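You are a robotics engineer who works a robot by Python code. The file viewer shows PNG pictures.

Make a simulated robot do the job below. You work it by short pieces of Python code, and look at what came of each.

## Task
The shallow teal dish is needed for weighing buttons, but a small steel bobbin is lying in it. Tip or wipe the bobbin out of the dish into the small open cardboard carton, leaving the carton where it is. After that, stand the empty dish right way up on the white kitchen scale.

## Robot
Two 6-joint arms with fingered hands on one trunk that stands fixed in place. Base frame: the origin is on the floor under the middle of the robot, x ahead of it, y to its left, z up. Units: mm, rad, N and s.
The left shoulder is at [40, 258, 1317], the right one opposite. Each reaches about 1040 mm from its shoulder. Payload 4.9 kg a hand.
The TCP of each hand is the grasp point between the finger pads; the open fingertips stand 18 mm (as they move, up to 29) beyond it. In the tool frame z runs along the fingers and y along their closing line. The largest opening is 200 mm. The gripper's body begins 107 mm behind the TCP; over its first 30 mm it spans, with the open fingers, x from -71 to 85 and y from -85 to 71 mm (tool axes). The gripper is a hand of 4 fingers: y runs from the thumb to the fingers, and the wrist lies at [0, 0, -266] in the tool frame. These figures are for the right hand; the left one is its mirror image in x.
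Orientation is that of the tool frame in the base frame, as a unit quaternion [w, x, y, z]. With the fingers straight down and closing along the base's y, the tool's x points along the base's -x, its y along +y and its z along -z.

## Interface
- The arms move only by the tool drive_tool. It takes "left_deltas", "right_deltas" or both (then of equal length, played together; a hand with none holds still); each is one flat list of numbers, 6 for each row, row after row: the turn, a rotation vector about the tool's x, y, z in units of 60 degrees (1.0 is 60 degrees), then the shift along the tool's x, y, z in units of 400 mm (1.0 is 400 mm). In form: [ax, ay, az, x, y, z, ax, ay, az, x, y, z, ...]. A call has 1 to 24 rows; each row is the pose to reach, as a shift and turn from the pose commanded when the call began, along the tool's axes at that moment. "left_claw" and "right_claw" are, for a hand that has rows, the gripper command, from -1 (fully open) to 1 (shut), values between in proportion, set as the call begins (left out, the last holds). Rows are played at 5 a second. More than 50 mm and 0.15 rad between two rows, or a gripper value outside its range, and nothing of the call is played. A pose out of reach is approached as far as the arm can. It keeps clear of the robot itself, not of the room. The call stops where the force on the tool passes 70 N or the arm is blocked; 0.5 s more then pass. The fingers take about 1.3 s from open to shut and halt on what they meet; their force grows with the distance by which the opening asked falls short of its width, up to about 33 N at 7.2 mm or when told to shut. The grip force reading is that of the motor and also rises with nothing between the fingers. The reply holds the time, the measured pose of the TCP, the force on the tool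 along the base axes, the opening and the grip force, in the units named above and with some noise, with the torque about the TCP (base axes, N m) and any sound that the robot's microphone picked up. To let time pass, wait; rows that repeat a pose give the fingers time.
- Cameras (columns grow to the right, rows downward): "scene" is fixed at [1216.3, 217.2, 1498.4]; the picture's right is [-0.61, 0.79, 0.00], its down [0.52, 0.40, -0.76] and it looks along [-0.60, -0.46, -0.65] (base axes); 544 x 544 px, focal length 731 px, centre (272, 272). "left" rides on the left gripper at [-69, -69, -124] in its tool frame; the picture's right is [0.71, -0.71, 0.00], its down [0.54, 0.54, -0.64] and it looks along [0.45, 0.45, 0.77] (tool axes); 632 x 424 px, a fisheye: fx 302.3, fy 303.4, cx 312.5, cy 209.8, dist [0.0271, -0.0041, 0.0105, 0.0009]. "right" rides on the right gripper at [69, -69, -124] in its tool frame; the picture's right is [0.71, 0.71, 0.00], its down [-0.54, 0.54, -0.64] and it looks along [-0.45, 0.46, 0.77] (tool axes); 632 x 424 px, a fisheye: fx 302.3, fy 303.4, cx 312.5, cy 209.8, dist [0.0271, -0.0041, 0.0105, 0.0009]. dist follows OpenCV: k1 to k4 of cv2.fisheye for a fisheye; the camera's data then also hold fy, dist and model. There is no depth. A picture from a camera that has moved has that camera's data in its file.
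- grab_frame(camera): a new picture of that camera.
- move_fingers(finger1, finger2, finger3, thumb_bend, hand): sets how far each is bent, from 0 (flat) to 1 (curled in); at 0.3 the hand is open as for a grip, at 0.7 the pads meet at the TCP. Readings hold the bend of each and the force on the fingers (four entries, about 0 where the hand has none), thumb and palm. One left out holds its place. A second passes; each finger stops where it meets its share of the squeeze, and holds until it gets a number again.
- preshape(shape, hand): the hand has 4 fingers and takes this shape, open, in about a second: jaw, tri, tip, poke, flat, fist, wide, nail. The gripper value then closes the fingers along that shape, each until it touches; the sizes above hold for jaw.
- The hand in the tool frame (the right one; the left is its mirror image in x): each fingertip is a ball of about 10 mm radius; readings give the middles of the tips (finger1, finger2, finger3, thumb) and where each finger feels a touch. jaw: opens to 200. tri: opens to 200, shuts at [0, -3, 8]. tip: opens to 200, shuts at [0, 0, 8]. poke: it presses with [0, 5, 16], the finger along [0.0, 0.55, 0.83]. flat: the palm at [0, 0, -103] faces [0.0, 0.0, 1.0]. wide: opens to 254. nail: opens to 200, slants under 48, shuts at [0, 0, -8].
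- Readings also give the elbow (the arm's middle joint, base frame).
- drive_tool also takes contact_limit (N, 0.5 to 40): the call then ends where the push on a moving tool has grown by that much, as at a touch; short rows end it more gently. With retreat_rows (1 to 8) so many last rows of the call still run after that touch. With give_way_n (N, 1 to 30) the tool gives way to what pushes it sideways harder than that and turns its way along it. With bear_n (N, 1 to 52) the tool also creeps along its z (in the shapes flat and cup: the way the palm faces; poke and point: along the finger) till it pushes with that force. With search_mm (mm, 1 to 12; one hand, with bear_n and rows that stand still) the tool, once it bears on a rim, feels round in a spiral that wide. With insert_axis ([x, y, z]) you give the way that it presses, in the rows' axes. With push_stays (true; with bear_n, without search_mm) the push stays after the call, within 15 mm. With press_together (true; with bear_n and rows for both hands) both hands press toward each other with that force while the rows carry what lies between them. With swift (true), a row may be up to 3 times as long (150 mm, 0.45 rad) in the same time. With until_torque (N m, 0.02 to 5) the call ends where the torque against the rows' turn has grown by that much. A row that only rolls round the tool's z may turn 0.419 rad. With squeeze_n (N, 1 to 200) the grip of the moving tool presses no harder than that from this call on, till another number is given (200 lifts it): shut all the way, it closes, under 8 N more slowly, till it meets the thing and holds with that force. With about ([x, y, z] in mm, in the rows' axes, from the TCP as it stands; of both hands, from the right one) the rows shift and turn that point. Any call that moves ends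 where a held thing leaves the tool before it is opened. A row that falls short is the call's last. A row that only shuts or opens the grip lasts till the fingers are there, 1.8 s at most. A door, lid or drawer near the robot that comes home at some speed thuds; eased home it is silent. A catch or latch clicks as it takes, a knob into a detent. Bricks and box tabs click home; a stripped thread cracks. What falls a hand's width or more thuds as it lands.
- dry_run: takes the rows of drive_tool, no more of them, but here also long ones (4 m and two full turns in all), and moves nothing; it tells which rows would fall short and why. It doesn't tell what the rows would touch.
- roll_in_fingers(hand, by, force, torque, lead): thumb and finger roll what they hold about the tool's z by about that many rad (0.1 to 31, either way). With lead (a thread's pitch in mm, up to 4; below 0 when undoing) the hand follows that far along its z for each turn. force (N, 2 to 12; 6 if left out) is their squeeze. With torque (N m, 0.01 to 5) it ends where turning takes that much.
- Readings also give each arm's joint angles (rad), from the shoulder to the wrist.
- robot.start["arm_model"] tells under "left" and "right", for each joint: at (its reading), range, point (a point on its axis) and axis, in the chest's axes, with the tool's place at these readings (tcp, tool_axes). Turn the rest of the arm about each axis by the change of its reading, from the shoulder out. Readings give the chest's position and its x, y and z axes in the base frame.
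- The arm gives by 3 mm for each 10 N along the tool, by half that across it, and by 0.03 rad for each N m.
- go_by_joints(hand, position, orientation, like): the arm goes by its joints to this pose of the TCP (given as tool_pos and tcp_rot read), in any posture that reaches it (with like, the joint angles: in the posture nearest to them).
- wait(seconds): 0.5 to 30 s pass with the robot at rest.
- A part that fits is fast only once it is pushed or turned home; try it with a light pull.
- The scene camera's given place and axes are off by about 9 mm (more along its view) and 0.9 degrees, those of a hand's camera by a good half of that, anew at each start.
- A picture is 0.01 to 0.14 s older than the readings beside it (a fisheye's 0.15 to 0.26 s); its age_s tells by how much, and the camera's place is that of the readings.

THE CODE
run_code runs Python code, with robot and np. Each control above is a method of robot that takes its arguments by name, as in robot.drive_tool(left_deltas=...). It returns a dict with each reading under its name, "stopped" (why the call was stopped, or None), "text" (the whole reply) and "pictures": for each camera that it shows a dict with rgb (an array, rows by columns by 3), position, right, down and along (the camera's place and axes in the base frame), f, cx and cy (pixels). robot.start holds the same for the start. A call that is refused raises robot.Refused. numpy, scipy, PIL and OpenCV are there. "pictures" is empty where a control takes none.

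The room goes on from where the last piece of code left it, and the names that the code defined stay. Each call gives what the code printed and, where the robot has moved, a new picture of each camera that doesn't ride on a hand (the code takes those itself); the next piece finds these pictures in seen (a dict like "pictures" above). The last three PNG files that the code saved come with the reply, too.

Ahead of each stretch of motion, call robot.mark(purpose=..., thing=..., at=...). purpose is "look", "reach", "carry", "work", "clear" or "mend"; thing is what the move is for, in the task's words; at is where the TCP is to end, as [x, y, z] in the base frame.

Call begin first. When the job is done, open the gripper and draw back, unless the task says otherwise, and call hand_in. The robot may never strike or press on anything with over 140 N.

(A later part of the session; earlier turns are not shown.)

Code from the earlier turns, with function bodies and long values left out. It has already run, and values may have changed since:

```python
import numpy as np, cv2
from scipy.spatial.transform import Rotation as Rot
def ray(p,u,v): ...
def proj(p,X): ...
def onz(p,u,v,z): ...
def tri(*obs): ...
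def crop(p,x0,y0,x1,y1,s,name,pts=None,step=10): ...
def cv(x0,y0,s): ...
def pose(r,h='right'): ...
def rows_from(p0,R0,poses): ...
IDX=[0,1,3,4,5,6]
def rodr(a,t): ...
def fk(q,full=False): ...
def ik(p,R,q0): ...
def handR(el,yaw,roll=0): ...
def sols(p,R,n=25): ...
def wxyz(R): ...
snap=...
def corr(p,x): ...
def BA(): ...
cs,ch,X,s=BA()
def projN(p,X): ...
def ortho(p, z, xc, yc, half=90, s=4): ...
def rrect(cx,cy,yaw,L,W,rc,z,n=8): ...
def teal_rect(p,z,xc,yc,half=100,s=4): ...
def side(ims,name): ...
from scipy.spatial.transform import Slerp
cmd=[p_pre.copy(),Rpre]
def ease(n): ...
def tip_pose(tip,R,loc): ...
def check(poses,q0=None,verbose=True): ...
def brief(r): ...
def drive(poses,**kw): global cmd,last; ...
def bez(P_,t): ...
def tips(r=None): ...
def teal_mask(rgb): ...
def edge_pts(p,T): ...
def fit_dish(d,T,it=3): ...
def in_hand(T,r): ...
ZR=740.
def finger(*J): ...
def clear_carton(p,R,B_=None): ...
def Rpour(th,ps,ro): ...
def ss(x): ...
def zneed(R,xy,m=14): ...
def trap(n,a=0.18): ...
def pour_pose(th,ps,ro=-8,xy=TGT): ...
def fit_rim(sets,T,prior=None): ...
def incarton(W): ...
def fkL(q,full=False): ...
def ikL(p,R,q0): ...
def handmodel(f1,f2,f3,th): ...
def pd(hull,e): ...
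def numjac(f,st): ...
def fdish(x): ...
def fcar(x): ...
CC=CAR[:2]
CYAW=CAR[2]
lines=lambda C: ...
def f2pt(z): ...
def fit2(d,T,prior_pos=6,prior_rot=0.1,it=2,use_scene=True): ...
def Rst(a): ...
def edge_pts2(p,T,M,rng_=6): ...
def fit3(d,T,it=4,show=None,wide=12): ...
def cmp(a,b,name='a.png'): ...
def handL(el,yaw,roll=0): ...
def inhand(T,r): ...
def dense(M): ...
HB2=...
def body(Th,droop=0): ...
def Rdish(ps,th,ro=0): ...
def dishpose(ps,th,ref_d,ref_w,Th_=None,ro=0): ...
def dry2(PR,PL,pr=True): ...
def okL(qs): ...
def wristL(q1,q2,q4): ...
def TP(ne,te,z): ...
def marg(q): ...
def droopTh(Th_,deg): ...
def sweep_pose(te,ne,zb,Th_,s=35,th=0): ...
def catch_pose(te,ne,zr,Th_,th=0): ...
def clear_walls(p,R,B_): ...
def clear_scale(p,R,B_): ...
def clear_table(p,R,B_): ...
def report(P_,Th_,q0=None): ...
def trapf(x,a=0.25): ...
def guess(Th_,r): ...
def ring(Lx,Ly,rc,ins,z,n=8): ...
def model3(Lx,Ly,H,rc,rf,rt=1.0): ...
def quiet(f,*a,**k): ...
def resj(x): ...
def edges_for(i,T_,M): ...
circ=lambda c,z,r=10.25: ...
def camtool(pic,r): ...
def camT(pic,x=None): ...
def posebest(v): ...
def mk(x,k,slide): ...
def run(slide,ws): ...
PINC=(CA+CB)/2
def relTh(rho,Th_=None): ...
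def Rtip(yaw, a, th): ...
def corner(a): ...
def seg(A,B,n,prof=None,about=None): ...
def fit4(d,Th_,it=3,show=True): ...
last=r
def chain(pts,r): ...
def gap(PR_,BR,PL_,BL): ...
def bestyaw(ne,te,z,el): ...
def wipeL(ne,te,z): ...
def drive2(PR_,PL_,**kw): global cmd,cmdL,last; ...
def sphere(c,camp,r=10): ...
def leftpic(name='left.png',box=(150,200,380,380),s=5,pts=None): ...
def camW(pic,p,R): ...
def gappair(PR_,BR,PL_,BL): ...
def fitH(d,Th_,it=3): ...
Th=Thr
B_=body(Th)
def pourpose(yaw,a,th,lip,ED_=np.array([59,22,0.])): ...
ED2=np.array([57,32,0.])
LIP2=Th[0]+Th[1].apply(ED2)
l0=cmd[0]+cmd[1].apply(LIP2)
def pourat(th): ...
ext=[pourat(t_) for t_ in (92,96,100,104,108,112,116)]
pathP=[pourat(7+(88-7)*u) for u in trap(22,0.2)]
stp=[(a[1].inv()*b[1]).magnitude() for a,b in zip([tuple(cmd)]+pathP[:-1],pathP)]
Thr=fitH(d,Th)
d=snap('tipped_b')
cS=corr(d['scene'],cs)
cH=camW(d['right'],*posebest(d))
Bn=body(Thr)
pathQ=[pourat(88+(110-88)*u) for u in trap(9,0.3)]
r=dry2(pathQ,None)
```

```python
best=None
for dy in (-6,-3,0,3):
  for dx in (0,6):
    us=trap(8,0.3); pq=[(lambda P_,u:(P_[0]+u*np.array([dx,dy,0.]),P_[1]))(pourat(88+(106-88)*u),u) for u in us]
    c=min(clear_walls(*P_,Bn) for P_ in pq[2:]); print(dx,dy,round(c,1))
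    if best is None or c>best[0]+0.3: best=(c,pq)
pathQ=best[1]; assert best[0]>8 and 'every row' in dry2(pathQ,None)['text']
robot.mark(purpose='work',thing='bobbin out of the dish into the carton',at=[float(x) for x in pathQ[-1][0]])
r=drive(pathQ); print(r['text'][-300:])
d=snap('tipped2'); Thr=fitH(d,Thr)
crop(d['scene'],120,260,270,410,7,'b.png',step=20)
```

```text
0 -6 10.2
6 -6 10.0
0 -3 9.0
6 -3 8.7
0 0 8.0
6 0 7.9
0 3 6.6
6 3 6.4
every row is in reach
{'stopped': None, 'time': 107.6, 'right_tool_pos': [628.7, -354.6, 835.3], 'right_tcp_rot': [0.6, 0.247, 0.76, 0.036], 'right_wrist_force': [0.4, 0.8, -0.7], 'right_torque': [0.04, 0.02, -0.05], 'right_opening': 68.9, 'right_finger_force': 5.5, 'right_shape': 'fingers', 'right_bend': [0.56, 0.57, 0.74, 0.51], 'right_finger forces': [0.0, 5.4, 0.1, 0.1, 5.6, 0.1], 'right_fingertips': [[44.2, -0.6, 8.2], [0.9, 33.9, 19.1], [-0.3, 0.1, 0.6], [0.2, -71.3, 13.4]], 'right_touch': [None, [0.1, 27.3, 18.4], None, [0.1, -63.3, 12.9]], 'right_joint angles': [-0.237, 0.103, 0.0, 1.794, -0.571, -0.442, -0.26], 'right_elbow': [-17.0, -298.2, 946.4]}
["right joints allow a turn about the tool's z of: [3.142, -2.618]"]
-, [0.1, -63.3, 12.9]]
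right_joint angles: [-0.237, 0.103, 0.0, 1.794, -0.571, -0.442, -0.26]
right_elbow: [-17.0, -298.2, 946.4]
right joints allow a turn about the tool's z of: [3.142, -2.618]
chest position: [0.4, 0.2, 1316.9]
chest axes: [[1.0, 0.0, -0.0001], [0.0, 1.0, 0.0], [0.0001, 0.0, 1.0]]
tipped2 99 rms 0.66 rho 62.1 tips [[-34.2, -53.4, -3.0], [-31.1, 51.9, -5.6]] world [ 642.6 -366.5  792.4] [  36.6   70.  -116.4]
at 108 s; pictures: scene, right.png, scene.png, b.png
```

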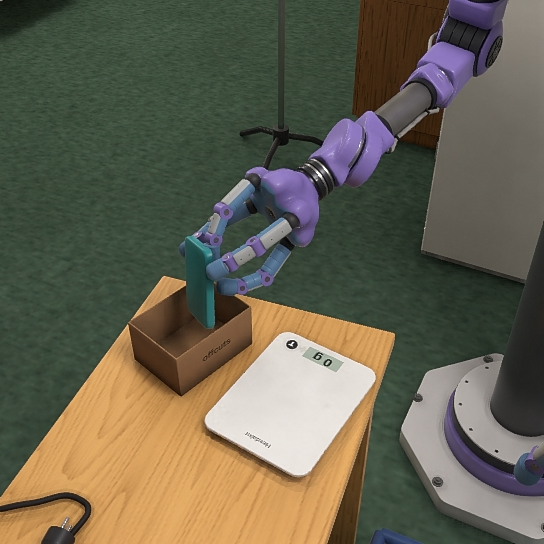

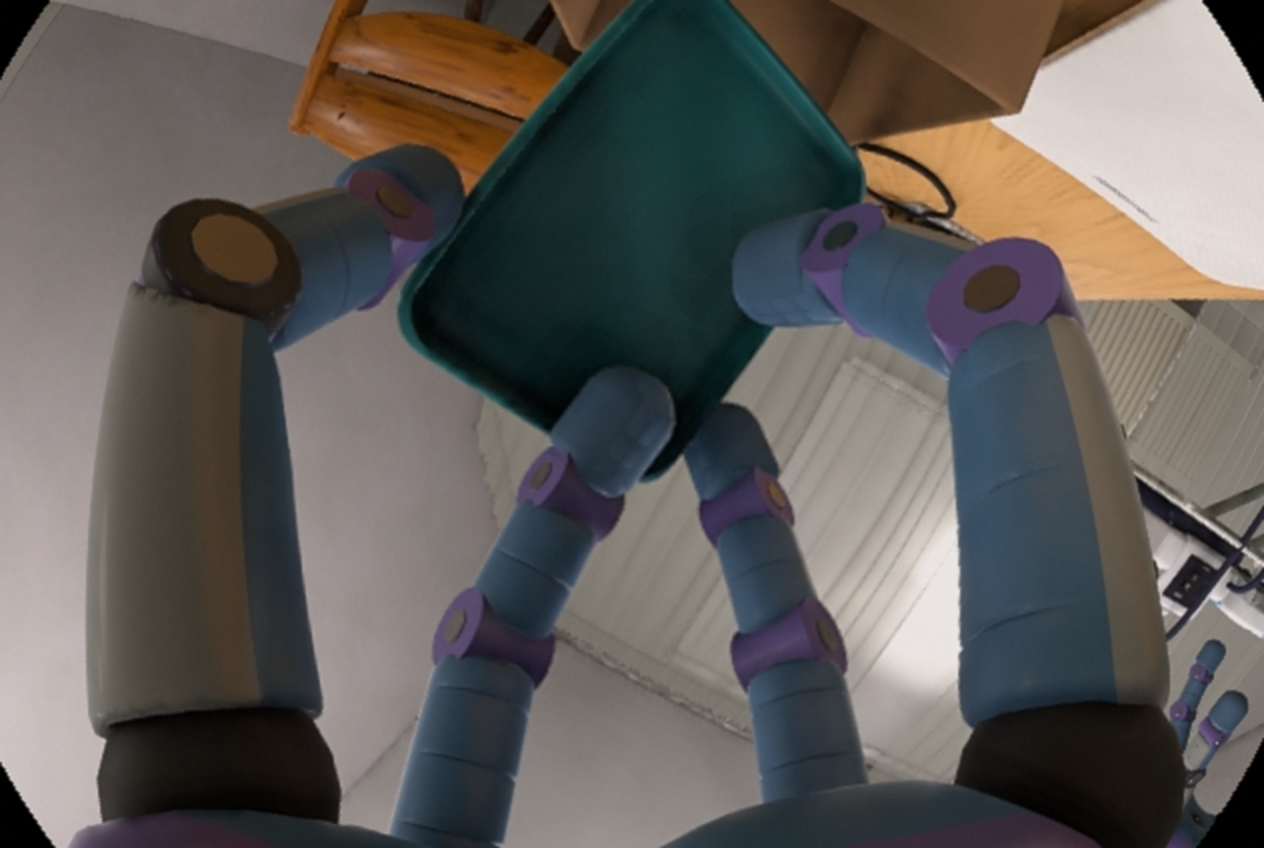

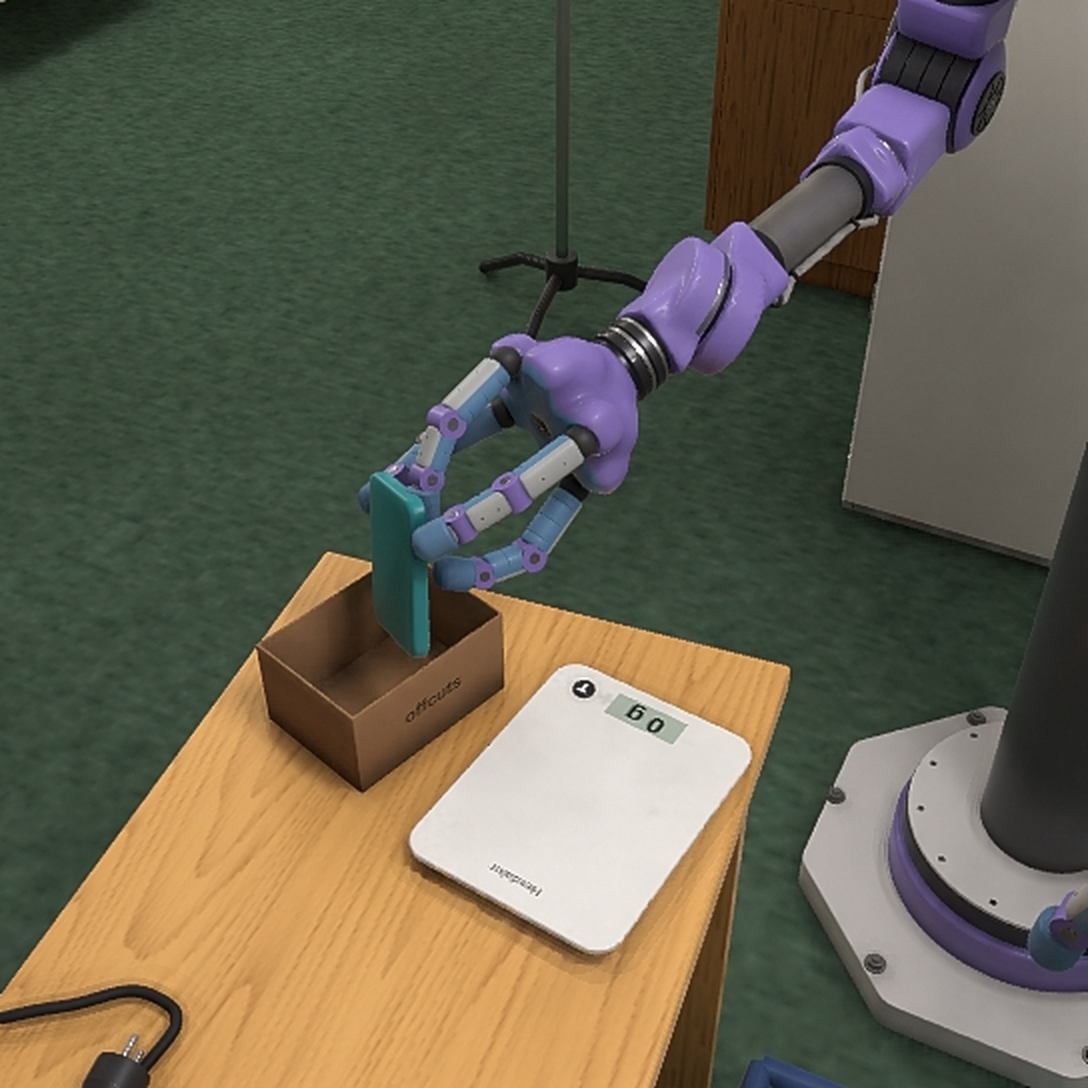

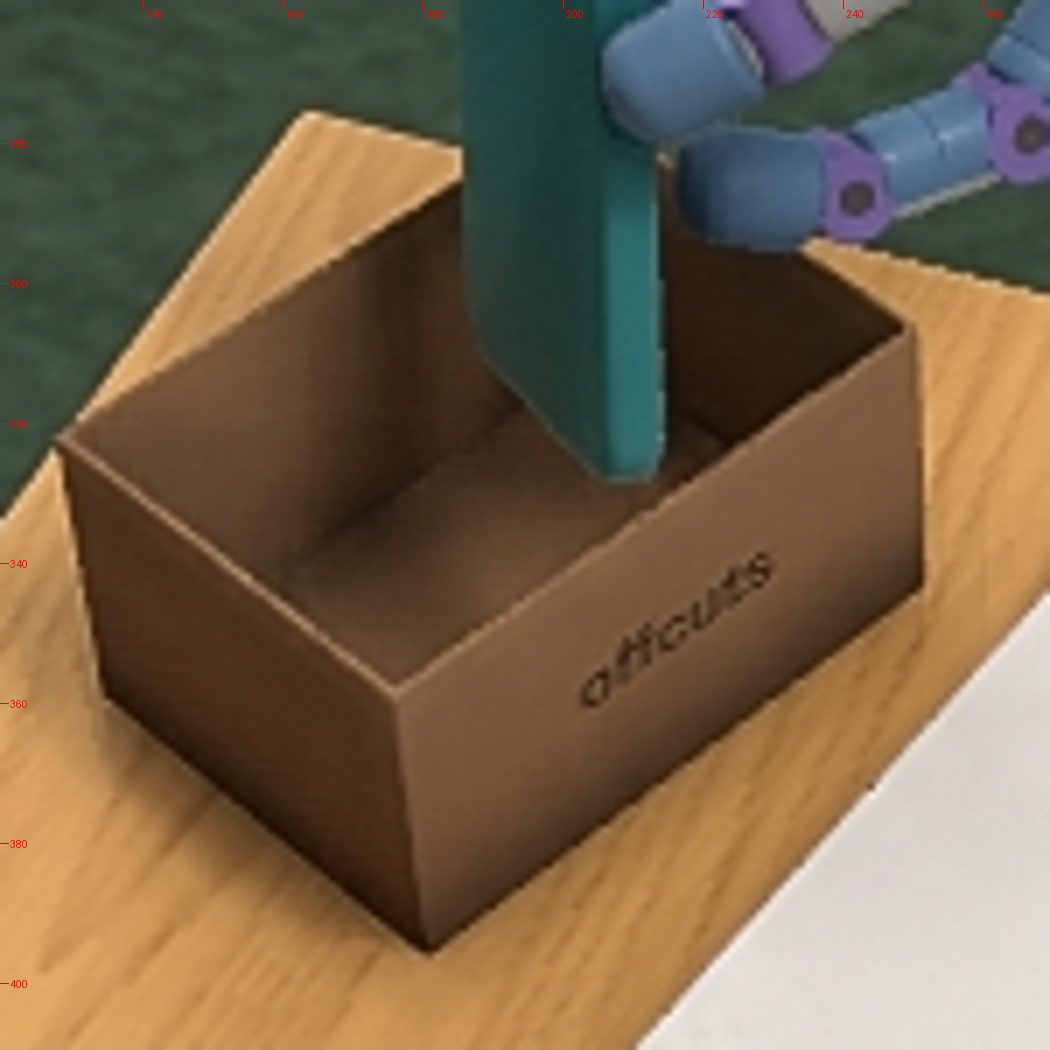

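```python
mask=np.zeros((848,1264),np.uint8)
for poly in ([(400,300),(650,0),(730,0),(865,180),(660,480),(410,345)],[(85,730),(100,450),(140,280),(190,200),(330,185),(410,145),(465,190),(400,300),(280,340),(325,710),(335,848),(100,848)],[(400,848),(435,630),(520,490),(555,420),(620,365),(680,410),(620,530),(555,660),(510,848)],[(690,440),(730,400),(775,450),(845,640),(870,790),(760,800),(730,650)],[(735,260),(830,205),(890,210),(1030,235),(1085,320),(1170,700),(1180,848),(960,848),(950,370),(850,325),(760,325)],[(0,790),(1264,790),(1264,848),(0,848)]):
    cv2.fillPoly(mask,[np.array(poly,np.int32)],1)
RC=Rot.from_euler('z',CYAW,degrees=True)
GL=np.array([[x_,y_,669.] for x_ in np.linspace(-61,61,9) for y_ in np.linspace(-41,41,7)]); GW=RC.apply(GL)+[*CC,0]
def open_to(campos):
    c=RC.inv().apply(campos-np.r_[CC,0]); t=(ZR-GL[:,2])/(c[2]-GL[:,2]); X=GL+(c-GL)*t[:,None]
    return (np.abs(X[:,0])<72)&(np.abs(X[:,1])<52)
hid=~open_to(cS['position']); print('hidden from scene',hid.sum(),'of',len(hid))
def seenfrac(P_):
    c=camW(d['right'],*P_); uv=projN(c,GW)*2; ok=open_to(c['position'])&((GW-c['position'])@c['along']>0)&(uv[:,0]>10)&(uv[:,0]<1254)&(uv[:,1]>4)&(uv[:,1]<840)
    ii=np.clip(uv.astype(int),0,[1263,847]); ok&=mask[ii[:,1],ii[:,0]]==0
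    near=hid&(GL[:,0]<20)
    return round(ok[hid].mean(),2),round(ok[near].mean(),2)
Thp=relTh(57,Thr); Bp=body(Thp); Bn=body(Thr)
for hd in (5,10,17):
    PS=dishpose(hd,0,[0,0,-10.4],[680,-187,679.6],Thp); q,e=ik(*PS,np.array([.2,0,0,1.4,.3,-1.4,1.5])); print(hd,PS[0].round(),q[IDX].round(2),round(e,1),'hand-scale',round(clear_scale(*PS,HB2),1))
PS=dishpose(8,1,[0,0,-10.4],[680,-187,700],Thp)
pinA=cmd[0]+cmd[1].apply(PINC); pinB=PS[0]+PS[1].apply(PINC); print(pinA.round(),pinB.round(),(cmd[1].inv()*PS[1]).magnitude())
def retpath(ctrl,n=30,a=0.05,b=0.85):
    sl=Slerp([0,1],Rot.concatenate([cmd[1],PS[1]])); out=[]
    for k in range(n):
        t=(k+1)/n; R=sl(float(np.clip((t-a)/(b-a),0,1))); out.append((bez([pinA]+ctrl+[pinB],t)-R.apply(PINC),R))
    return out
pth=retpath([pinA+[10,-30,90],np.array([640,-400,850.]),pinB+[0,-20,110]])
for P_,q in zip(pth,check(pth,verbose=False)):
    print(P_[0].round(),(P_[1]*Thp[1]).as_euler('ZYX',degrees=True).round(),round(clear_walls(*P_,Bn)),round(clear_scale(*P_,Bn)),q[IDX].round(2),seenfrac(P_))
```

```text
hidden from scene 42 of 63
5 [ 639. -209.  700.] [ 0.06 -0.14  1.52  0.12 -1.17  1.87] 0.0 hand-scale -7.8
10 [ 641. -212.  700.] [ 0.06 -0.1   1.52  0.22 -1.18  1.77] 0.0 hand-scale -7.8
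17 [ 644. -217.  700.] [ 0.07 -0.05  1.51  0.36 -1.18  1.62] 0.0 hand-scale -7.8
[ 637. -373.  825.] [ 647. -193.  707.] 2.5487561846843474
[ 630. -358.  847.] [  25.   67. -128.] 20 99 [-0.24  0.12  1.82 -0.53 -0.46 -0.29] (np.float64(0.0), np.float64(0.0))
[ 632. -361.  857.] [  28.   66. -122.] 27 109 [-0.23  0.12  1.84 -0.48 -0.51 -0.26] (np.float64(0.0), np.float64(0.0))
[ 634. -364.  866.] [  33.   63. -112.] 34 118 [-0.21  0.11  1.86 -0.44 -0.59 -0.18] (np.float64(0.0), np.float64(0.0))
[ 636. -367.  873.] [  37.   60. -104.] 42 125 [-0.2   0.09  1.88 -0.4  -0.67 -0.1 ] (np.float64(0.0), np.float64(0.0))
[ 637. -369.  879.] [ 40.  57. -97.] 49 128 [-0.18  0.08  1.9  -0.37 -0.75 -0.01] (np.float64(0.0), np.float64(0.0))
[ 639. -370.  883.] [ 42.  54. -90.] 49 127 [-0.15  0.06  1.91 -0.34 -0.82  0.07] (np.float64(0.0), np.float64(0.0))
[ 640. -370.  886.] [ 43.  50. -84.] 46 124 [-0.13  0.05  1.92 -0.31 -0.89  0.16] (np.float64(0.0), np.float64(0.0))
[ 641. -370.  888.] [ 43.  47. -79.] 44 122 [-0.11  0.03  1.92 -0.28 -0.97  0.25] (np.float64(0.0), np.float64(0.0))
[ 642. -368.  888.] [ 43.  43. -74.] 43 119 [-0.09  0.02  1.92 -0.25 -1.04  0.34] (np.float64(0.0), np.float64(0.0))
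[ 643. -366.  888.] [ 43.  40. -69.] 41 116 [-0.06  0.    1.92 -0.22 -1.1   0.44] (np.float64(0.0), np.float64(0.0))
[ 643. -363.  886.] [ 42.  36. -65.] 41 114 [-0.04 -0.01  1.91 -0.19 -1.16  0.53] (np.float64(0.0), np.float64(0.0))
[ 644. -358.  884.] [ 41.  33. -60.] 43 111 [-0.02 -0.02  1.91 -0.15 -1.22  0.63] (np.float64(0.0), np.float64(0.0))
[ 644. -353.  880.] [ 40.  30. -56.] 47 108 [-0.   -0.03  1.9  -0.12 -1.28  0.73] (np.float64(0.1), np.float64(0.0))
[ 644. -347.  876.] [ 38.  26. -52.] 53 106 [ 0.02 -0.04  1.89 -0.09 -1.33  0.82] (np.float64(0.29), np.float64(0.12))
[ 644. -340.  871.] [ 37.  23. -48.] 57 105 [ 0.03 -0.05  1.88 -0.05 -1.38  0.92] (np.float64(0.33), np.float64(0.21))
[ 644. -333.  866.] [ 35.  20. -43.] 54 105 [ 0.05 -0.06  1.87 -0.01 -1.42  1.02] (np.float64(0.33), np.float64(0.21))
[ 644. -324.  859.] [ 33.  17. -39.] 54 105 [ 0.06 -0.06  1.85  0.02 -1.46  1.12] (np.float64(0.14), np.float64(0.08))
[ 644. -315.  852.] [ 30.  15. -35.] 58 105 [ 0.07 -0.07  1.84  0.06 -1.49  1.22] (np.float64(0.02), np.float64(0.04))
[ 644. -306.  844.] [ 28.  12. -30.] 65 102 [ 0.08 -0.07  1.83  0.1  -1.51  1.32] (np.float64(0.0), np.float64(0.0))
[ 643. -296.  836.] [ 25.  10. -26.] 69 98 [ 0.09 -0.07  1.81  0.14 -1.52  1.42] (np.float64(0.0), np.float64(0.0))
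[ 643. -286.  827.] [ 22.   8. -21.] 68 94 [ 0.09 -0.07  1.8   0.18 -1.53  1.51] (np.float64(0.0), np.float64(0.0))
[ 642. -275.  817.] [ 19.   6. -17.] 62 89 [ 0.09 -0.07  1.78  0.22 -1.53  1.6 ] (np.float64(0.0), np.float64(0.0))
[ 641. -265.  807.] [ 16.   4. -12.] 51 84 [ 0.09 -0.07  1.76  0.25 -1.52  1.69] (np.float64(0.0), np.float64(0.0))
[ 641. -255.  796.] [13.  3. -7.] 43 79 [ 0.09 -0.07  1.74  0.29 -1.5   1.77] (np.float64(0.07), np.float64(0.0))
[ 640. -245.  784.] [10.  1. -2.] 38 73 [ 0.08 -0.06  1.72  0.32 -1.47  1.85] (np.float64(0.14), np.float64(0.0))
[ 640. -236.  773.] [8. 1. 0.] 39 65 [ 0.08 -0.07  1.7   0.32 -1.43  1.88] (np.float64(0.1), np.float64(0.0))
[ 640. -227.  761.] [8. 1. 0.] 40 53 [ 0.07 -0.1   1.67  0.29 -1.39  1.86] (np.float64(0.1), np.float64(0.0))
[ 640. -220.  749.] [8. 1. 0.] 42 41 [ 0.07 -0.11  1.64  0.26 -1.35  1.85] (np.float64(0.05), np.float64(0.0))
[ 640. -214.  736.] [8. 1. 0.] 43 27 [ 0.07 -0.12  1.61  0.23 -1.31  1.84] (np.float64(0.0), np.float64(0.0))
[ 640. -211.  721.] [8. 1. 0.] 42 13 [ 0.07 -0.13  1.57  0.21 -1.26  1.83] (np.float64(0.0), np.float64(0.0))
at 108 s; pictures: none, as the robot has not moved
```

```python
PS=dishpose(12,2,[0,0,-10.4],[680,-187,702],Thp); pinB=PS[0]+PS[1].apply(PINC)
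slr=Slerp([0,1],Rot.concatenate([cmd[1],PS[1]])); out=[]
for w in np.arange(0.4,0.85,0.05):
    R=slr(w)
    for x_ in (610,630,650,670):
        for y_ in (-440,-420,-400,-380,-360):
            for z_ in (820,850,880):
                P_=(np.array([x_,y_,z_],float)-R.apply(PINC),R)
                if clear_walls(*P_,Bn)<20: continue
                f=seenfrac(P_); det=np.linalg.norm(np.array([x_,y_,z_])-pinA)+np.linalg.norm(np.array([x_,y_,z_])-pinB)
                out.append((round(f[1]-det/500,3),round(w,2),x_,y_,z_,float(f[0]),float(f[1]),round(det)))
for o in sorted(out,reverse=True)[:10]: print(o)
```

```text
(np.float64(0.482), np.float64(0.8), 630, -380, 850, 0.88, 1.0, 259)
(np.float64(0.479), np.float64(0.8), 650, -380, 850, 0.93, 1.0, 260)
(np.float64(0.476), np.float64(0.8), 650, -400, 820, 0.86, 1.0, 262)
(np.float64(0.448), np.float64(0.8), 670, -400, 820, 0.95, 1.0, 276)
(np.float64(0.427), np.float64(0.8), 650, -400, 850, 0.9, 1.0, 286)
(np.float64(0.404), np.float64(0.8), 670, -400, 850, 0.98, 1.0, 298)
(np.float64(0.398), np.float64(0.8), 630, -400, 820, 0.76, 0.92, 261)
(np.float64(0.385), np.float64(0.8), 650, -380, 880, 0.98, 1.0, 308)
(np.float64(0.385), np.float64(0.8), 630, -380, 880, 0.95, 1.0, 307)
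(np.float64(0.368), np.float64(0.8), 670, -380, 880, 1.0, 1.0, 316)
at 108 s; pictures: none, as the robot has not moved
```

```python
pinV=np.array([648,-378,845.]); n=19; pathU=[]
for k,u in enumerate(trap(n,0.2)):
    R=slr(0.8*u); pin=bez([pinA,pinA+[4,-8,50],pinV+[0,0,22],pinV],trapf((k+1)/n,0.15)); pathU.append((pin-R.apply(PINC),R))
report(pathU,Thr); print(seenfrac(pathU[-1]))
assert min(clear_walls(*P_,Bn) for P_ in pathU)>9 and 'every row' in dry2(pathU,None)['text']
robot.mark(purpose='carry',thing='empty dish',at=[float(x) for x in pathU[-1][0]])
r=drive(pathU)
d=snap('righted'); Thr=fitH(d,Thp)
```

```text
[ 629. -354.  838.] step 2 0.018 dish [  37.   69. -115.] clr carton 10.2 scale 89.4 table 68.7 [-0.24  0.1   1.8  -0.57 -0.44 -0.25] ik 0.0
[ 630. -355.  843.] step 6 0.053 dish [  41.   68. -110.] clr carton 15.5 scale 94.1 table 73.0 [-0.23  0.09  1.81 -0.54 -0.49 -0.22] ik 0.0
[ 632. -357.  851.] step 9 0.088 dish [  45.   65. -102.] clr carton 23.4 scale 101.7 table 79.6 [-0.22  0.08  1.84 -0.49 -0.56 -0.17] ik 0.0
[ 634. -359.  860.] step 9 0.121 dish [ 49.  61. -93.] clr carton 29.9 scale 109.0 table 86.6 [-0.2   0.06  1.86 -0.44 -0.65 -0.09] ik 0.0
[ 636. -361.  867.] step 8 0.132 dish [ 51.  56. -86.] clr carton 33.5 scale 111.6 table 93.0 [-0.17  0.04  1.88 -0.39 -0.75  0.01] ik 0.0
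[ 638. -363.  873.] step 7 0.132 dish [ 52.  52. -79.] clr carton 34.0 scale 111.4 table 99.0 [-0.14  0.03  1.89 -0.33 -0.86  0.11] ik 0.0
[ 640. -365.  878.] step 6 0.132 dish [ 52.  47. -73.] clr carton 33.8 scale 111.5 table 104.9 [-0.11  0.02  1.9  -0.28 -0.96  0.22] ik 0.0
[ 642. -368.  881.] step 5 0.132 dish [ 51.  42. -68.] clr carton 36.0 scale 112.4 table 110.8 [-0.08  0.02  1.91 -0.22 -1.06  0.34] ik 0.0
[ 644. -370.  884.] step 4 0.132 dish [ 50.  37. -63.] clr carton 38.6 scale 114.3 table 116.4 [-0.05  0.03  1.91 -0.15 -1.16  0.47] ik 0.0
[ 645. -373.  885.] step 3 0.132 dish [ 49.  33. -58.] clr carton 42.7 scale 116.8 table 122.0 [-0.01  0.05  1.91 -0.08 -1.25  0.59] ik 0.0
[ 646. -375.  885.] step 3 0.132 dish [ 47.  28. -53.] clr carton 47.9 scale 119.2 table 127.6 [ 0.02  0.07  1.9   0.01 -1.34  0.73] ik 0.0
[ 647. -378.  885.] step 3 0.132 dish [ 45.  24. -48.] clr carton 53.4 scale 122.2 table 133.0 [ 0.05  0.09  1.9   0.09 -1.42  0.86] ik 0.0
[ 648. -380.  883.] step 3 0.132 dish [ 42.  19. -43.] clr carton 59.1 scale 125.8 table 138.2 [ 0.07  0.12  1.89  0.18 -1.49  1.  ] ik 0.0
[ 648. -383.  880.] step 4 0.132 dish [ 39.  15. -38.] clr carton 64.7 scale 129.6 table 143.2 [ 0.09  0.16  1.87  0.28 -1.55  1.14] ik 0.0
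[ 648. -385.  877.] step 4 0.132 dish [ 36.  12. -33.] clr carton 69.9 scale 133.7 table 148.0 [ 0.11  0.2   1.86  0.38 -1.6   1.28] ik 0.0
[ 648. -387.  873.] step 5 0.12 dish [ 33.   9. -28.] clr carton 73.7 scale 137.2 table 151.5 [ 0.12  0.23  1.84  0.47 -1.63  1.4 ] ik 0.0
[ 647. -389.  869.] step 4 0.086 dish [ 31.   6. -25.] clr carton 73.6 scale 139.0 table 151.0 [ 0.13  0.26  1.83  0.53 -1.64  1.48] ik 0.0
[ 647. -389.  866.] step 3 0.051 dish [ 29.   5. -23.] clr carton 72.9 scale 140.1 table 150.7 [ 0.13  0.28  1.83  0.56 -1.64  1.53] ik 0.0
[ 647. -390.  866.] step 1 0.017 dish [ 29.   5. -22.] clr carton 72.7 scale 140.4 table 150.6 [ 0.13  0.28  1.82  0.57 -1.64  1.55] ik 0.0
(np.float64(0.62), np.float64(0.67))
every row is in reach
{'stopped': None, 'time': 111.8, 'right_tool_pos': [648.5, -390.5, 866.1], 'right_tcp_rot': [0.166, 0.916, 0.267, 0.248], 'right_wrist_force': [-0.9, -0.4, 0.3], 'right_torque': [-0.04, 0.03, -0.01], 'right_opening': 68.9, 'right_finger_force': 5.6, 'right_shape': 'fingers', 'right_bend': [0.56, 0.57, 0.74, 0.51], 'right_finger forces': [0.1, 5.2, 0.9, 0.0, 5.5, 0.1], 'right_fingertips': [[44.2, -0.6, 8.2], [-0.4, 33.8, 18.9], [-0.3, 0.1, 0.2], [0.2, -71.3, 13.4]], 'right_touch': [None, [-0.2, 27.7, 18.1], [-19.4, -0.6, 0.0], [-0.1, -62.9, 12.9]], 'right_joint angles': [0.136, 0.288, 0.0, 1.822, 0.586, -1.651, 1.553], 'right_elbow': [120.2, -363.6, 966.2]}
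["right joints allow a turn about the tool's z of: [1.396, -4.538]"]
righted 89 rms 0.71 rho 57.1 tips [[-34.3, -53.7, -5.0], [-31.5, 51.6, -4.7]] world [ 677.1 -361.2  842.8] [ 25.7   9.3 -23.3]
at 112 s; pictures: scene, right.png, scene.png
```

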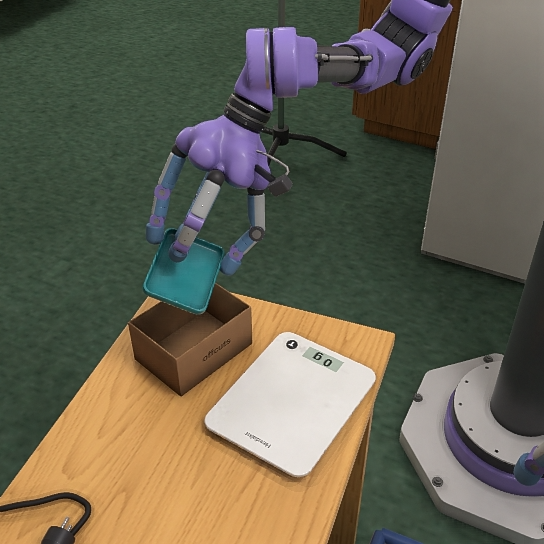

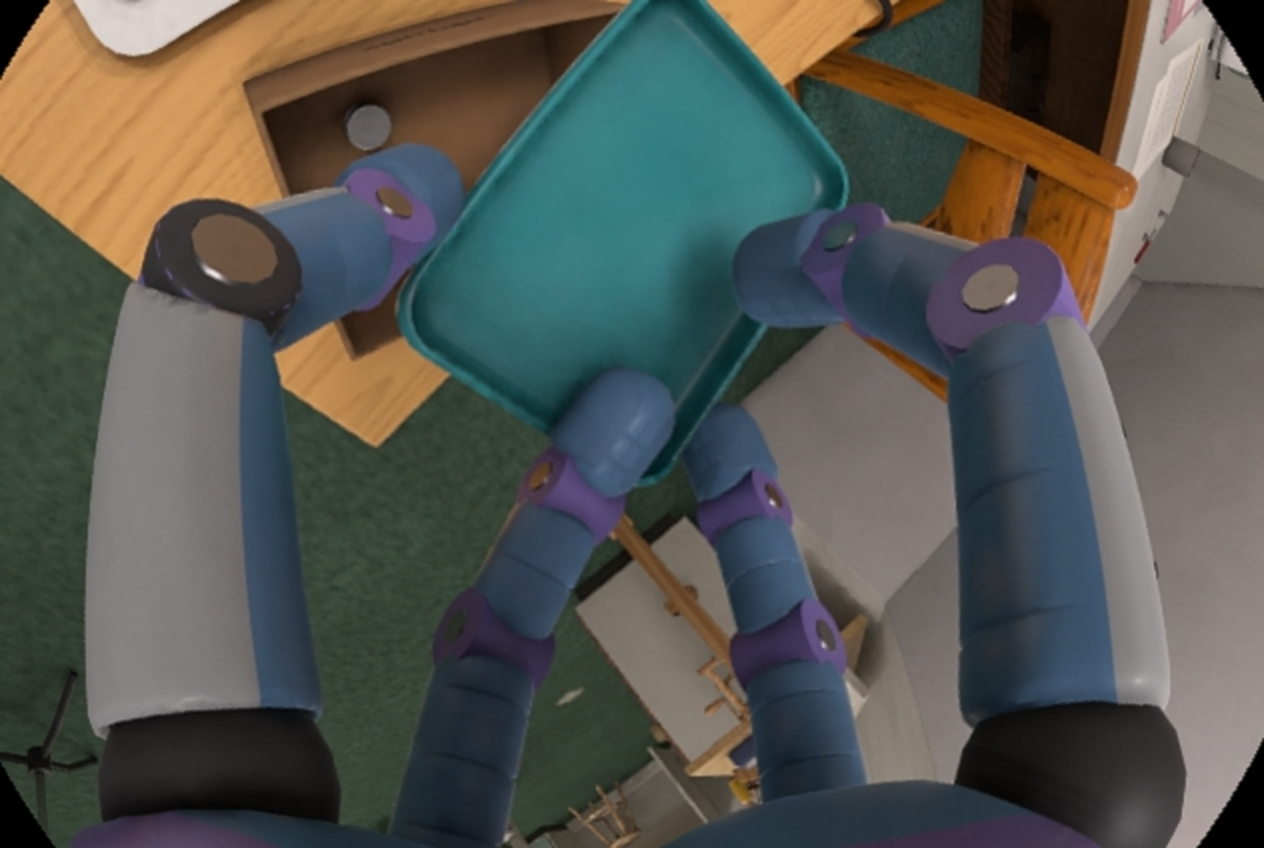

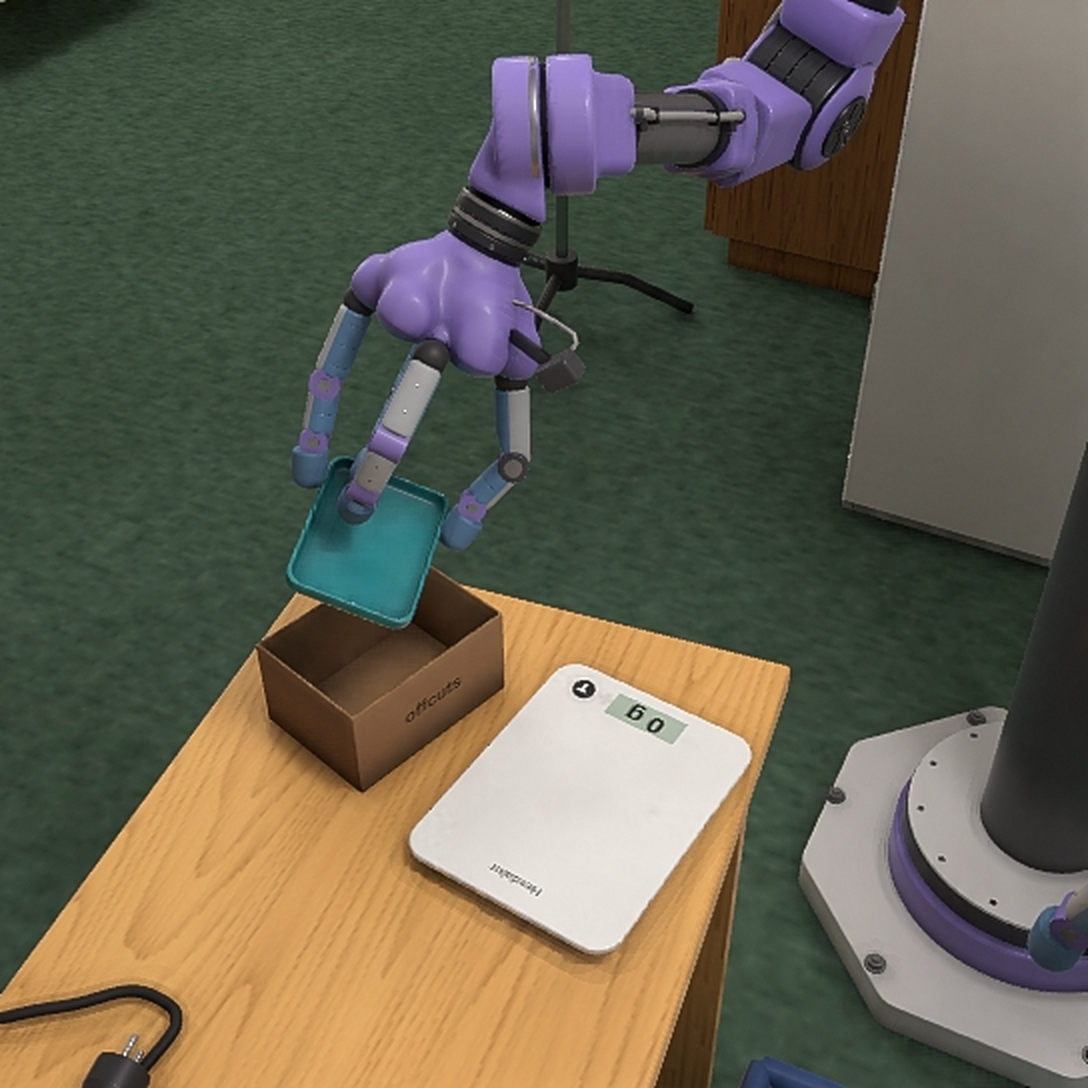

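```python
Th=Thr; B_=body(Th)
PF=dishpose(11,4,[59,0,-10.4],np.r_[np.array([671,-187.])+59*np.array([np.cos(np.radians(11)),np.sin(np.radians(11))]),679.6],Th)
tipsW=PF[0]+PF[1].apply(np.array(last['right_fingertips'])); print('tips at final',tipsW.round(1).tolist())
PS=(PF[0]+[0,0,9],PF[1]); pinA=cmd[0]+cmd[1].apply(PINC); pinB=PS[0]+PS[1].apply(PINC)
sl=Slerp([0,1],Rot.concatenate([cmd[1],PS[1]])); n=16; pathV=[]
for k,u in enumerate(trap(n,0.3)):
    R=sl(trapf((k+1)/n/0.8,0.3)); pathV.append((bez([pinA,pinA+[0,70,-20],pinB+[0,-10,75],pinB],u)-R.apply(PINC),R))
report(pathV,Th)
assert min(clear_walls(*P_,B_) for P_ in pathV)>20 and 'every row' in dry2(pathV+[(PF[0]-[0,0,3],PF[1])],None)['text']
robot.mark(purpose='carry',thing='empty dish onto the scale',at=[float(x) for x in PF[0]])
r=drive(pathV)
d=snap('over_scale'); Thr=fitH(d,Th)
```

```text
tips at final [[676.4, -205.8, 720.8], [648.1, -246.1, 691.5], [634.3, -213.3, 706.3], [630.9, -142.3, 691.6]]
[ 647. -388.  865.] step 2 0.008 dish [ 26.   9. -23.] clr carton 70.1 scale 134.3 table 148.0 [ 0.13  0.28  1.82  0.57 -1.64  1.55] ik 0.0
[ 647. -382.  863.] step 6 0.023 dish [ 25.   9. -22.] clr carton 70.1 scale 132.1 table 147.4 [ 0.14  0.27  1.82  0.57 -1.65  1.57] ik 0.0
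[ 646. -372.  859.] step 10 0.038 dish [ 24.   8. -21.] clr carton 67.8 scale 128.5 table 146.0 [ 0.14  0.24  1.82  0.57 -1.66  1.6 ] ik 0.0
[ 646. -358.  853.] step 15 0.053 dish [ 23.   7. -18.] clr carton 66.4 scale 124.0 table 143.4 [ 0.14  0.21  1.81  0.57 -1.67  1.64] ik 0.0
[ 645. -339.  845.] step 21 0.058 dish [ 21.   7. -16.] clr carton 68.5 scale 118.8 table 138.5 [ 0.14  0.17  1.8   0.55 -1.67  1.68] ik 0.0
[ 643. -319.  835.] step 23 0.058 dish [ 19.   6. -13.] clr carton 71.2 scale 111.9 table 131.6 [ 0.14  0.12  1.79  0.52 -1.66  1.71] ik 0.0
[ 642. -299.  823.] step 23 0.058 dish [ 18.   5. -10.] clr carton 62.6 scale 103.3 table 123.0 [ 0.13  0.07  1.77  0.5  -1.64  1.74] ik 0.0
[ 640. -280.  810.] step 23 0.058 dish [16.  5. -8.] clr carton 47.5 scale 93.5 table 113.2 [ 0.12  0.03  1.75  0.47 -1.62  1.77] ik 0.0
[ 639. -262.  796.] step 23 0.058 dish [14.  5. -5.] clr carton 36.8 scale 82.4 table 102.1 [ 0.12  0.    1.73  0.45 -1.58  1.8 ] ik 0.0
[ 637. -247.  780.] step 22 0.05 dish [13.  4. -3.] clr carton 34.1 scale 69.6 table 89.3 [ 0.11 -0.03  1.7   0.43 -1.54  1.82] ik 0.0
[ 636. -233.  764.] step 21 0.034 dish [12.  4. -1.] clr carton 36.8 scale 55.0 table 74.7 [ 0.1  -0.05  1.67  0.4  -1.49  1.82] ik 0.0
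[ 635. -223.  747.] step 19 0.019 dish [11.  4. -0.] clr carton 38.1 scale 39.6 table 59.3 [ 0.09 -0.07  1.63  0.37 -1.44  1.82] ik 0.0
[ 635. -217.  734.] step 15 0.005 dish [11.  4. -0.] clr carton 38.6 scale 26.1 table 45.8 [ 0.09 -0.08  1.6   0.35 -1.4   1.81] ik 0.0
[ 634. -215.  724.] step 10 0.0 dish [11.  4. -0.] clr carton 37.8 scale 16.2 table 35.9 [ 0.09 -0.09  1.58  0.33 -1.37  1.8 ] ik 0.0
[ 634. -213.  718.] step 6 0.0 dish [11.  4. -0.] clr carton 36.9 scale 10.1 table 29.8 [ 0.09 -0.09  1.56  0.32 -1.35  1.79] ik 0.0
[ 634. -213.  716.] step 2 0.0 dish [11.  4. -0.] clr carton 36.4 scale 8.1 table 27.8 [ 0.09 -0.09  1.56  0.32 -1.34  1.79] ik 0.0
every row is in reach
{'stopped': None, 'time': 115.4, 'right_tool_pos': [634.2, -212.2, 717.0], 'right_tcp_rot': [0.004, 0.965, 0.073, 0.25], 'right_wrist_force': [0.3, -1.5, -0.2], 'right_torque': [0.0, 0.03, 0.02], 'right_opening': 68.9, 'right_finger_force': 5.8, 'right_shape': 'fingers', 'right_bend': [0.56, 0.57, 0.74, 0.51], 'right_finger forces': [0.0, 5.4, 0.9, 0.0, 5.3, 0.0], 'right_fingertips': [[44.2, -0.6, 8.2], [-0.4, 33.8, 18.9], [-0.3, 0.1, 0.2], [0.2, -71.3, 13.4]], 'right_touch': [None, [-0.3, 26.8, 18.6], [-20.0, 0.1, -0.3], [0.1, -62.9, 13.5]], 'right_joint angles': [0.091, -0.091, 0.0, 1.56, 0.326, -1.354, 1.794], 'right_elbow': [105.6, -222.7, 950.3]}
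["right joints allow a turn about the tool's z of: [1.222, -4.712]"]
over_scale 107 rms 0.91 rho 56.2 tips [[-34.4, -53.8, -3.9], [-31.6, 51.4, -6.1]] world [ 672.1 -185.3  703.8] [10.8  5.1  1.7]
at 115 s; pictures: scene, right.png, scene.png
```

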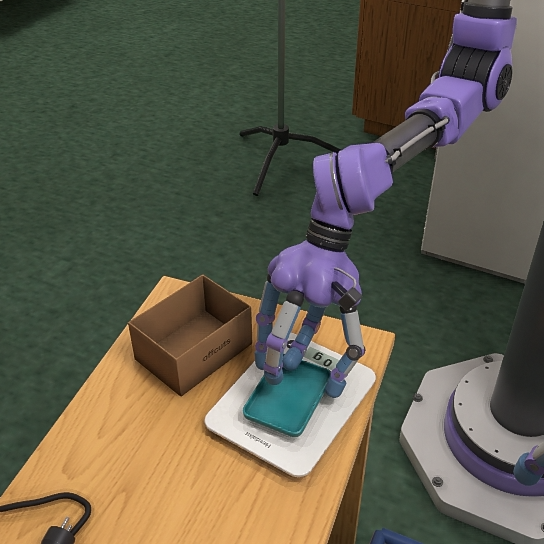

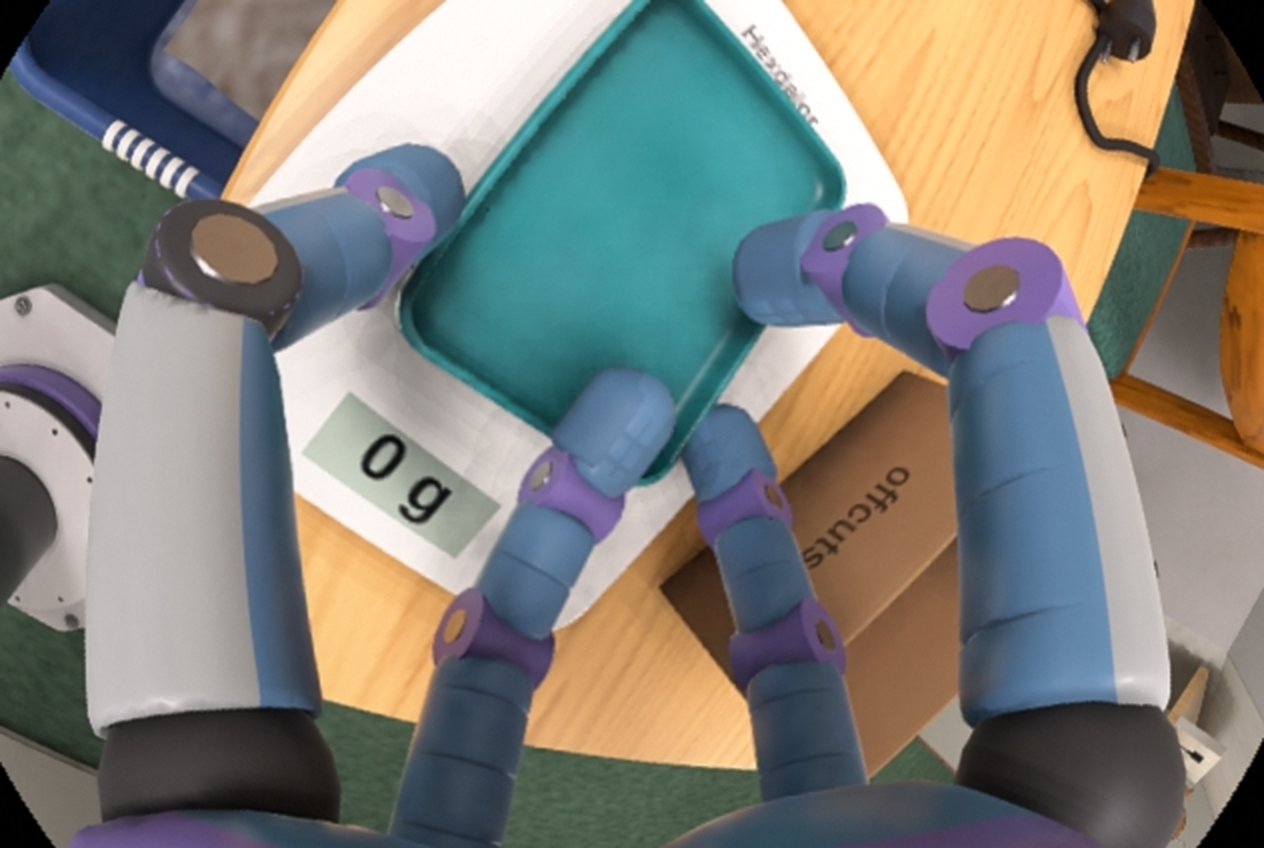

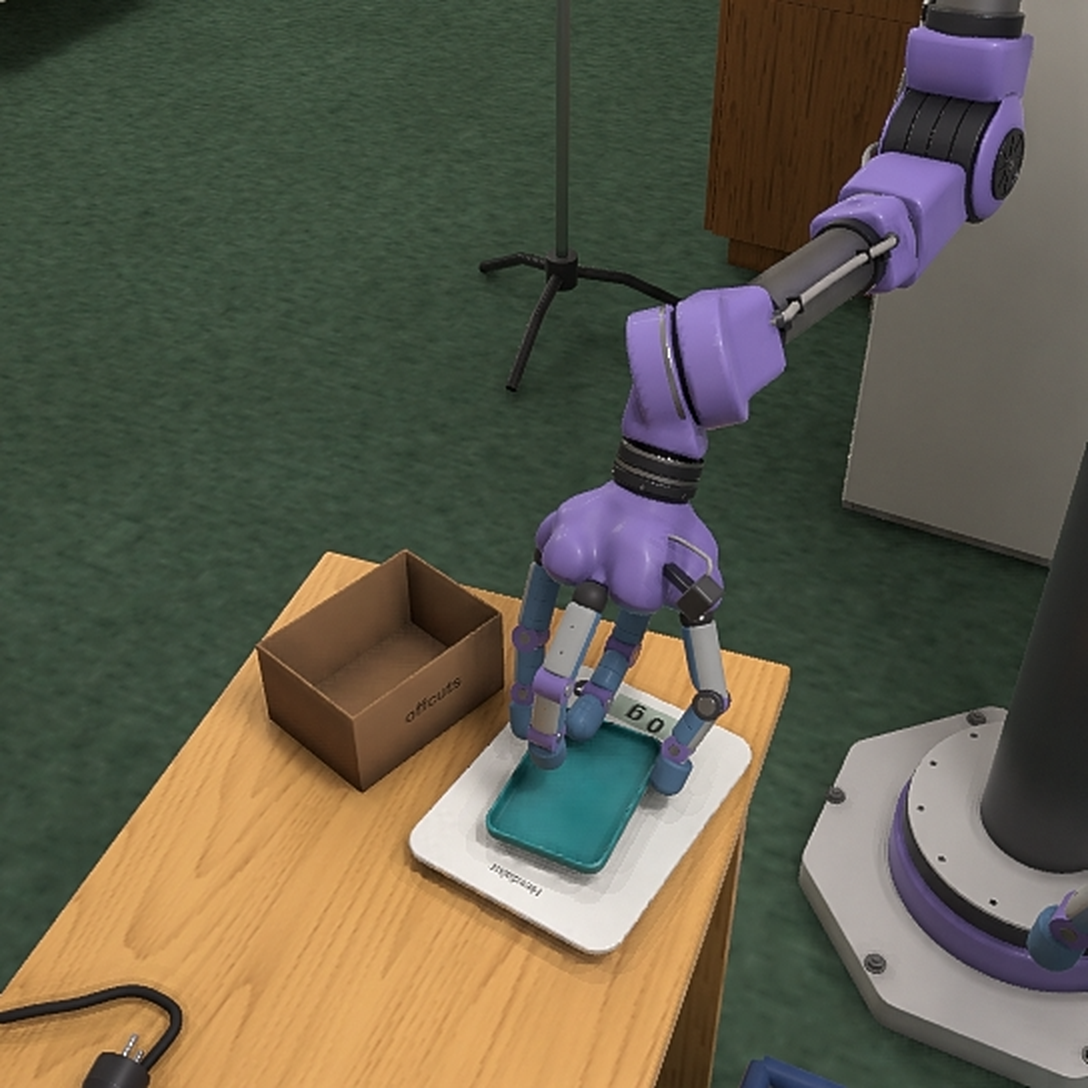

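```python
pathF=[(cmd[0]+[0,0,-10.5*u],cmd[1]) for u in trap(5,0.3)]
robot.mark(purpose='carry',thing='empty dish onto the scale',at=[float(x) for x in pathF[-1][0]])
r=drive(pathF,contact_limit=2.5)
d=snap('touch'); Thr=fitH(d,Thr)
pb,Rb=posebest(d); print('tips z',(pb+Rb.apply(np.array(last['right_fingertips'])))[:,2].round(1))
```

```text
{'stopped': None, 'time': 116.8, 'right_tool_pos': [634.7, -211.9, 705.6], 'right_tcp_rot': [0.003, 0.965, 0.074, 0.251], 'right_wrist_force': [0.7, 0.5, -0.7], 'right_torque': [0.0, 0.01, -0.02], 'right_opening': 68.9, 'right_finger_force': 5.1, 'right_shape': 'fingers', 'right_bend': [0.56, 0.57, 0.74, 0.51], 'right_finger forces': [0.0, 5.4, 0.0, 0.1, 5.4, 0.0], 'right_fingertips': [[44.2, -0.6, 8.2], [-0.4, 33.8, 18.9], [-0.8, 0.5, 0.5], [0.2, -71.3, 13.4]], 'right_touch': [None, [0.6, 26.7, 18.7], None, [-0.6, -63.4, 12.9]], 'right_joint angles': [0.091, -0.087, 0.0, 1.532, 0.316, -1.319, 1.784], 'right_elbow': [106.7, -225.8, 949.8]}
["right joints allow a turn about the tool's z of: [1.222, -4.712]"]
touch 106 rms 0.85 rho 57.2 tips [[-34.4, -53.8, -4.2], [-31.7, 51.4, -6.2]] world [ 672.5 -185.4  693.6] [10.8  4.   1.5]
tips z [719.8 690.4 704.8 691. ]
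at 117 s; pictures: scene, right.png, scene.png
```

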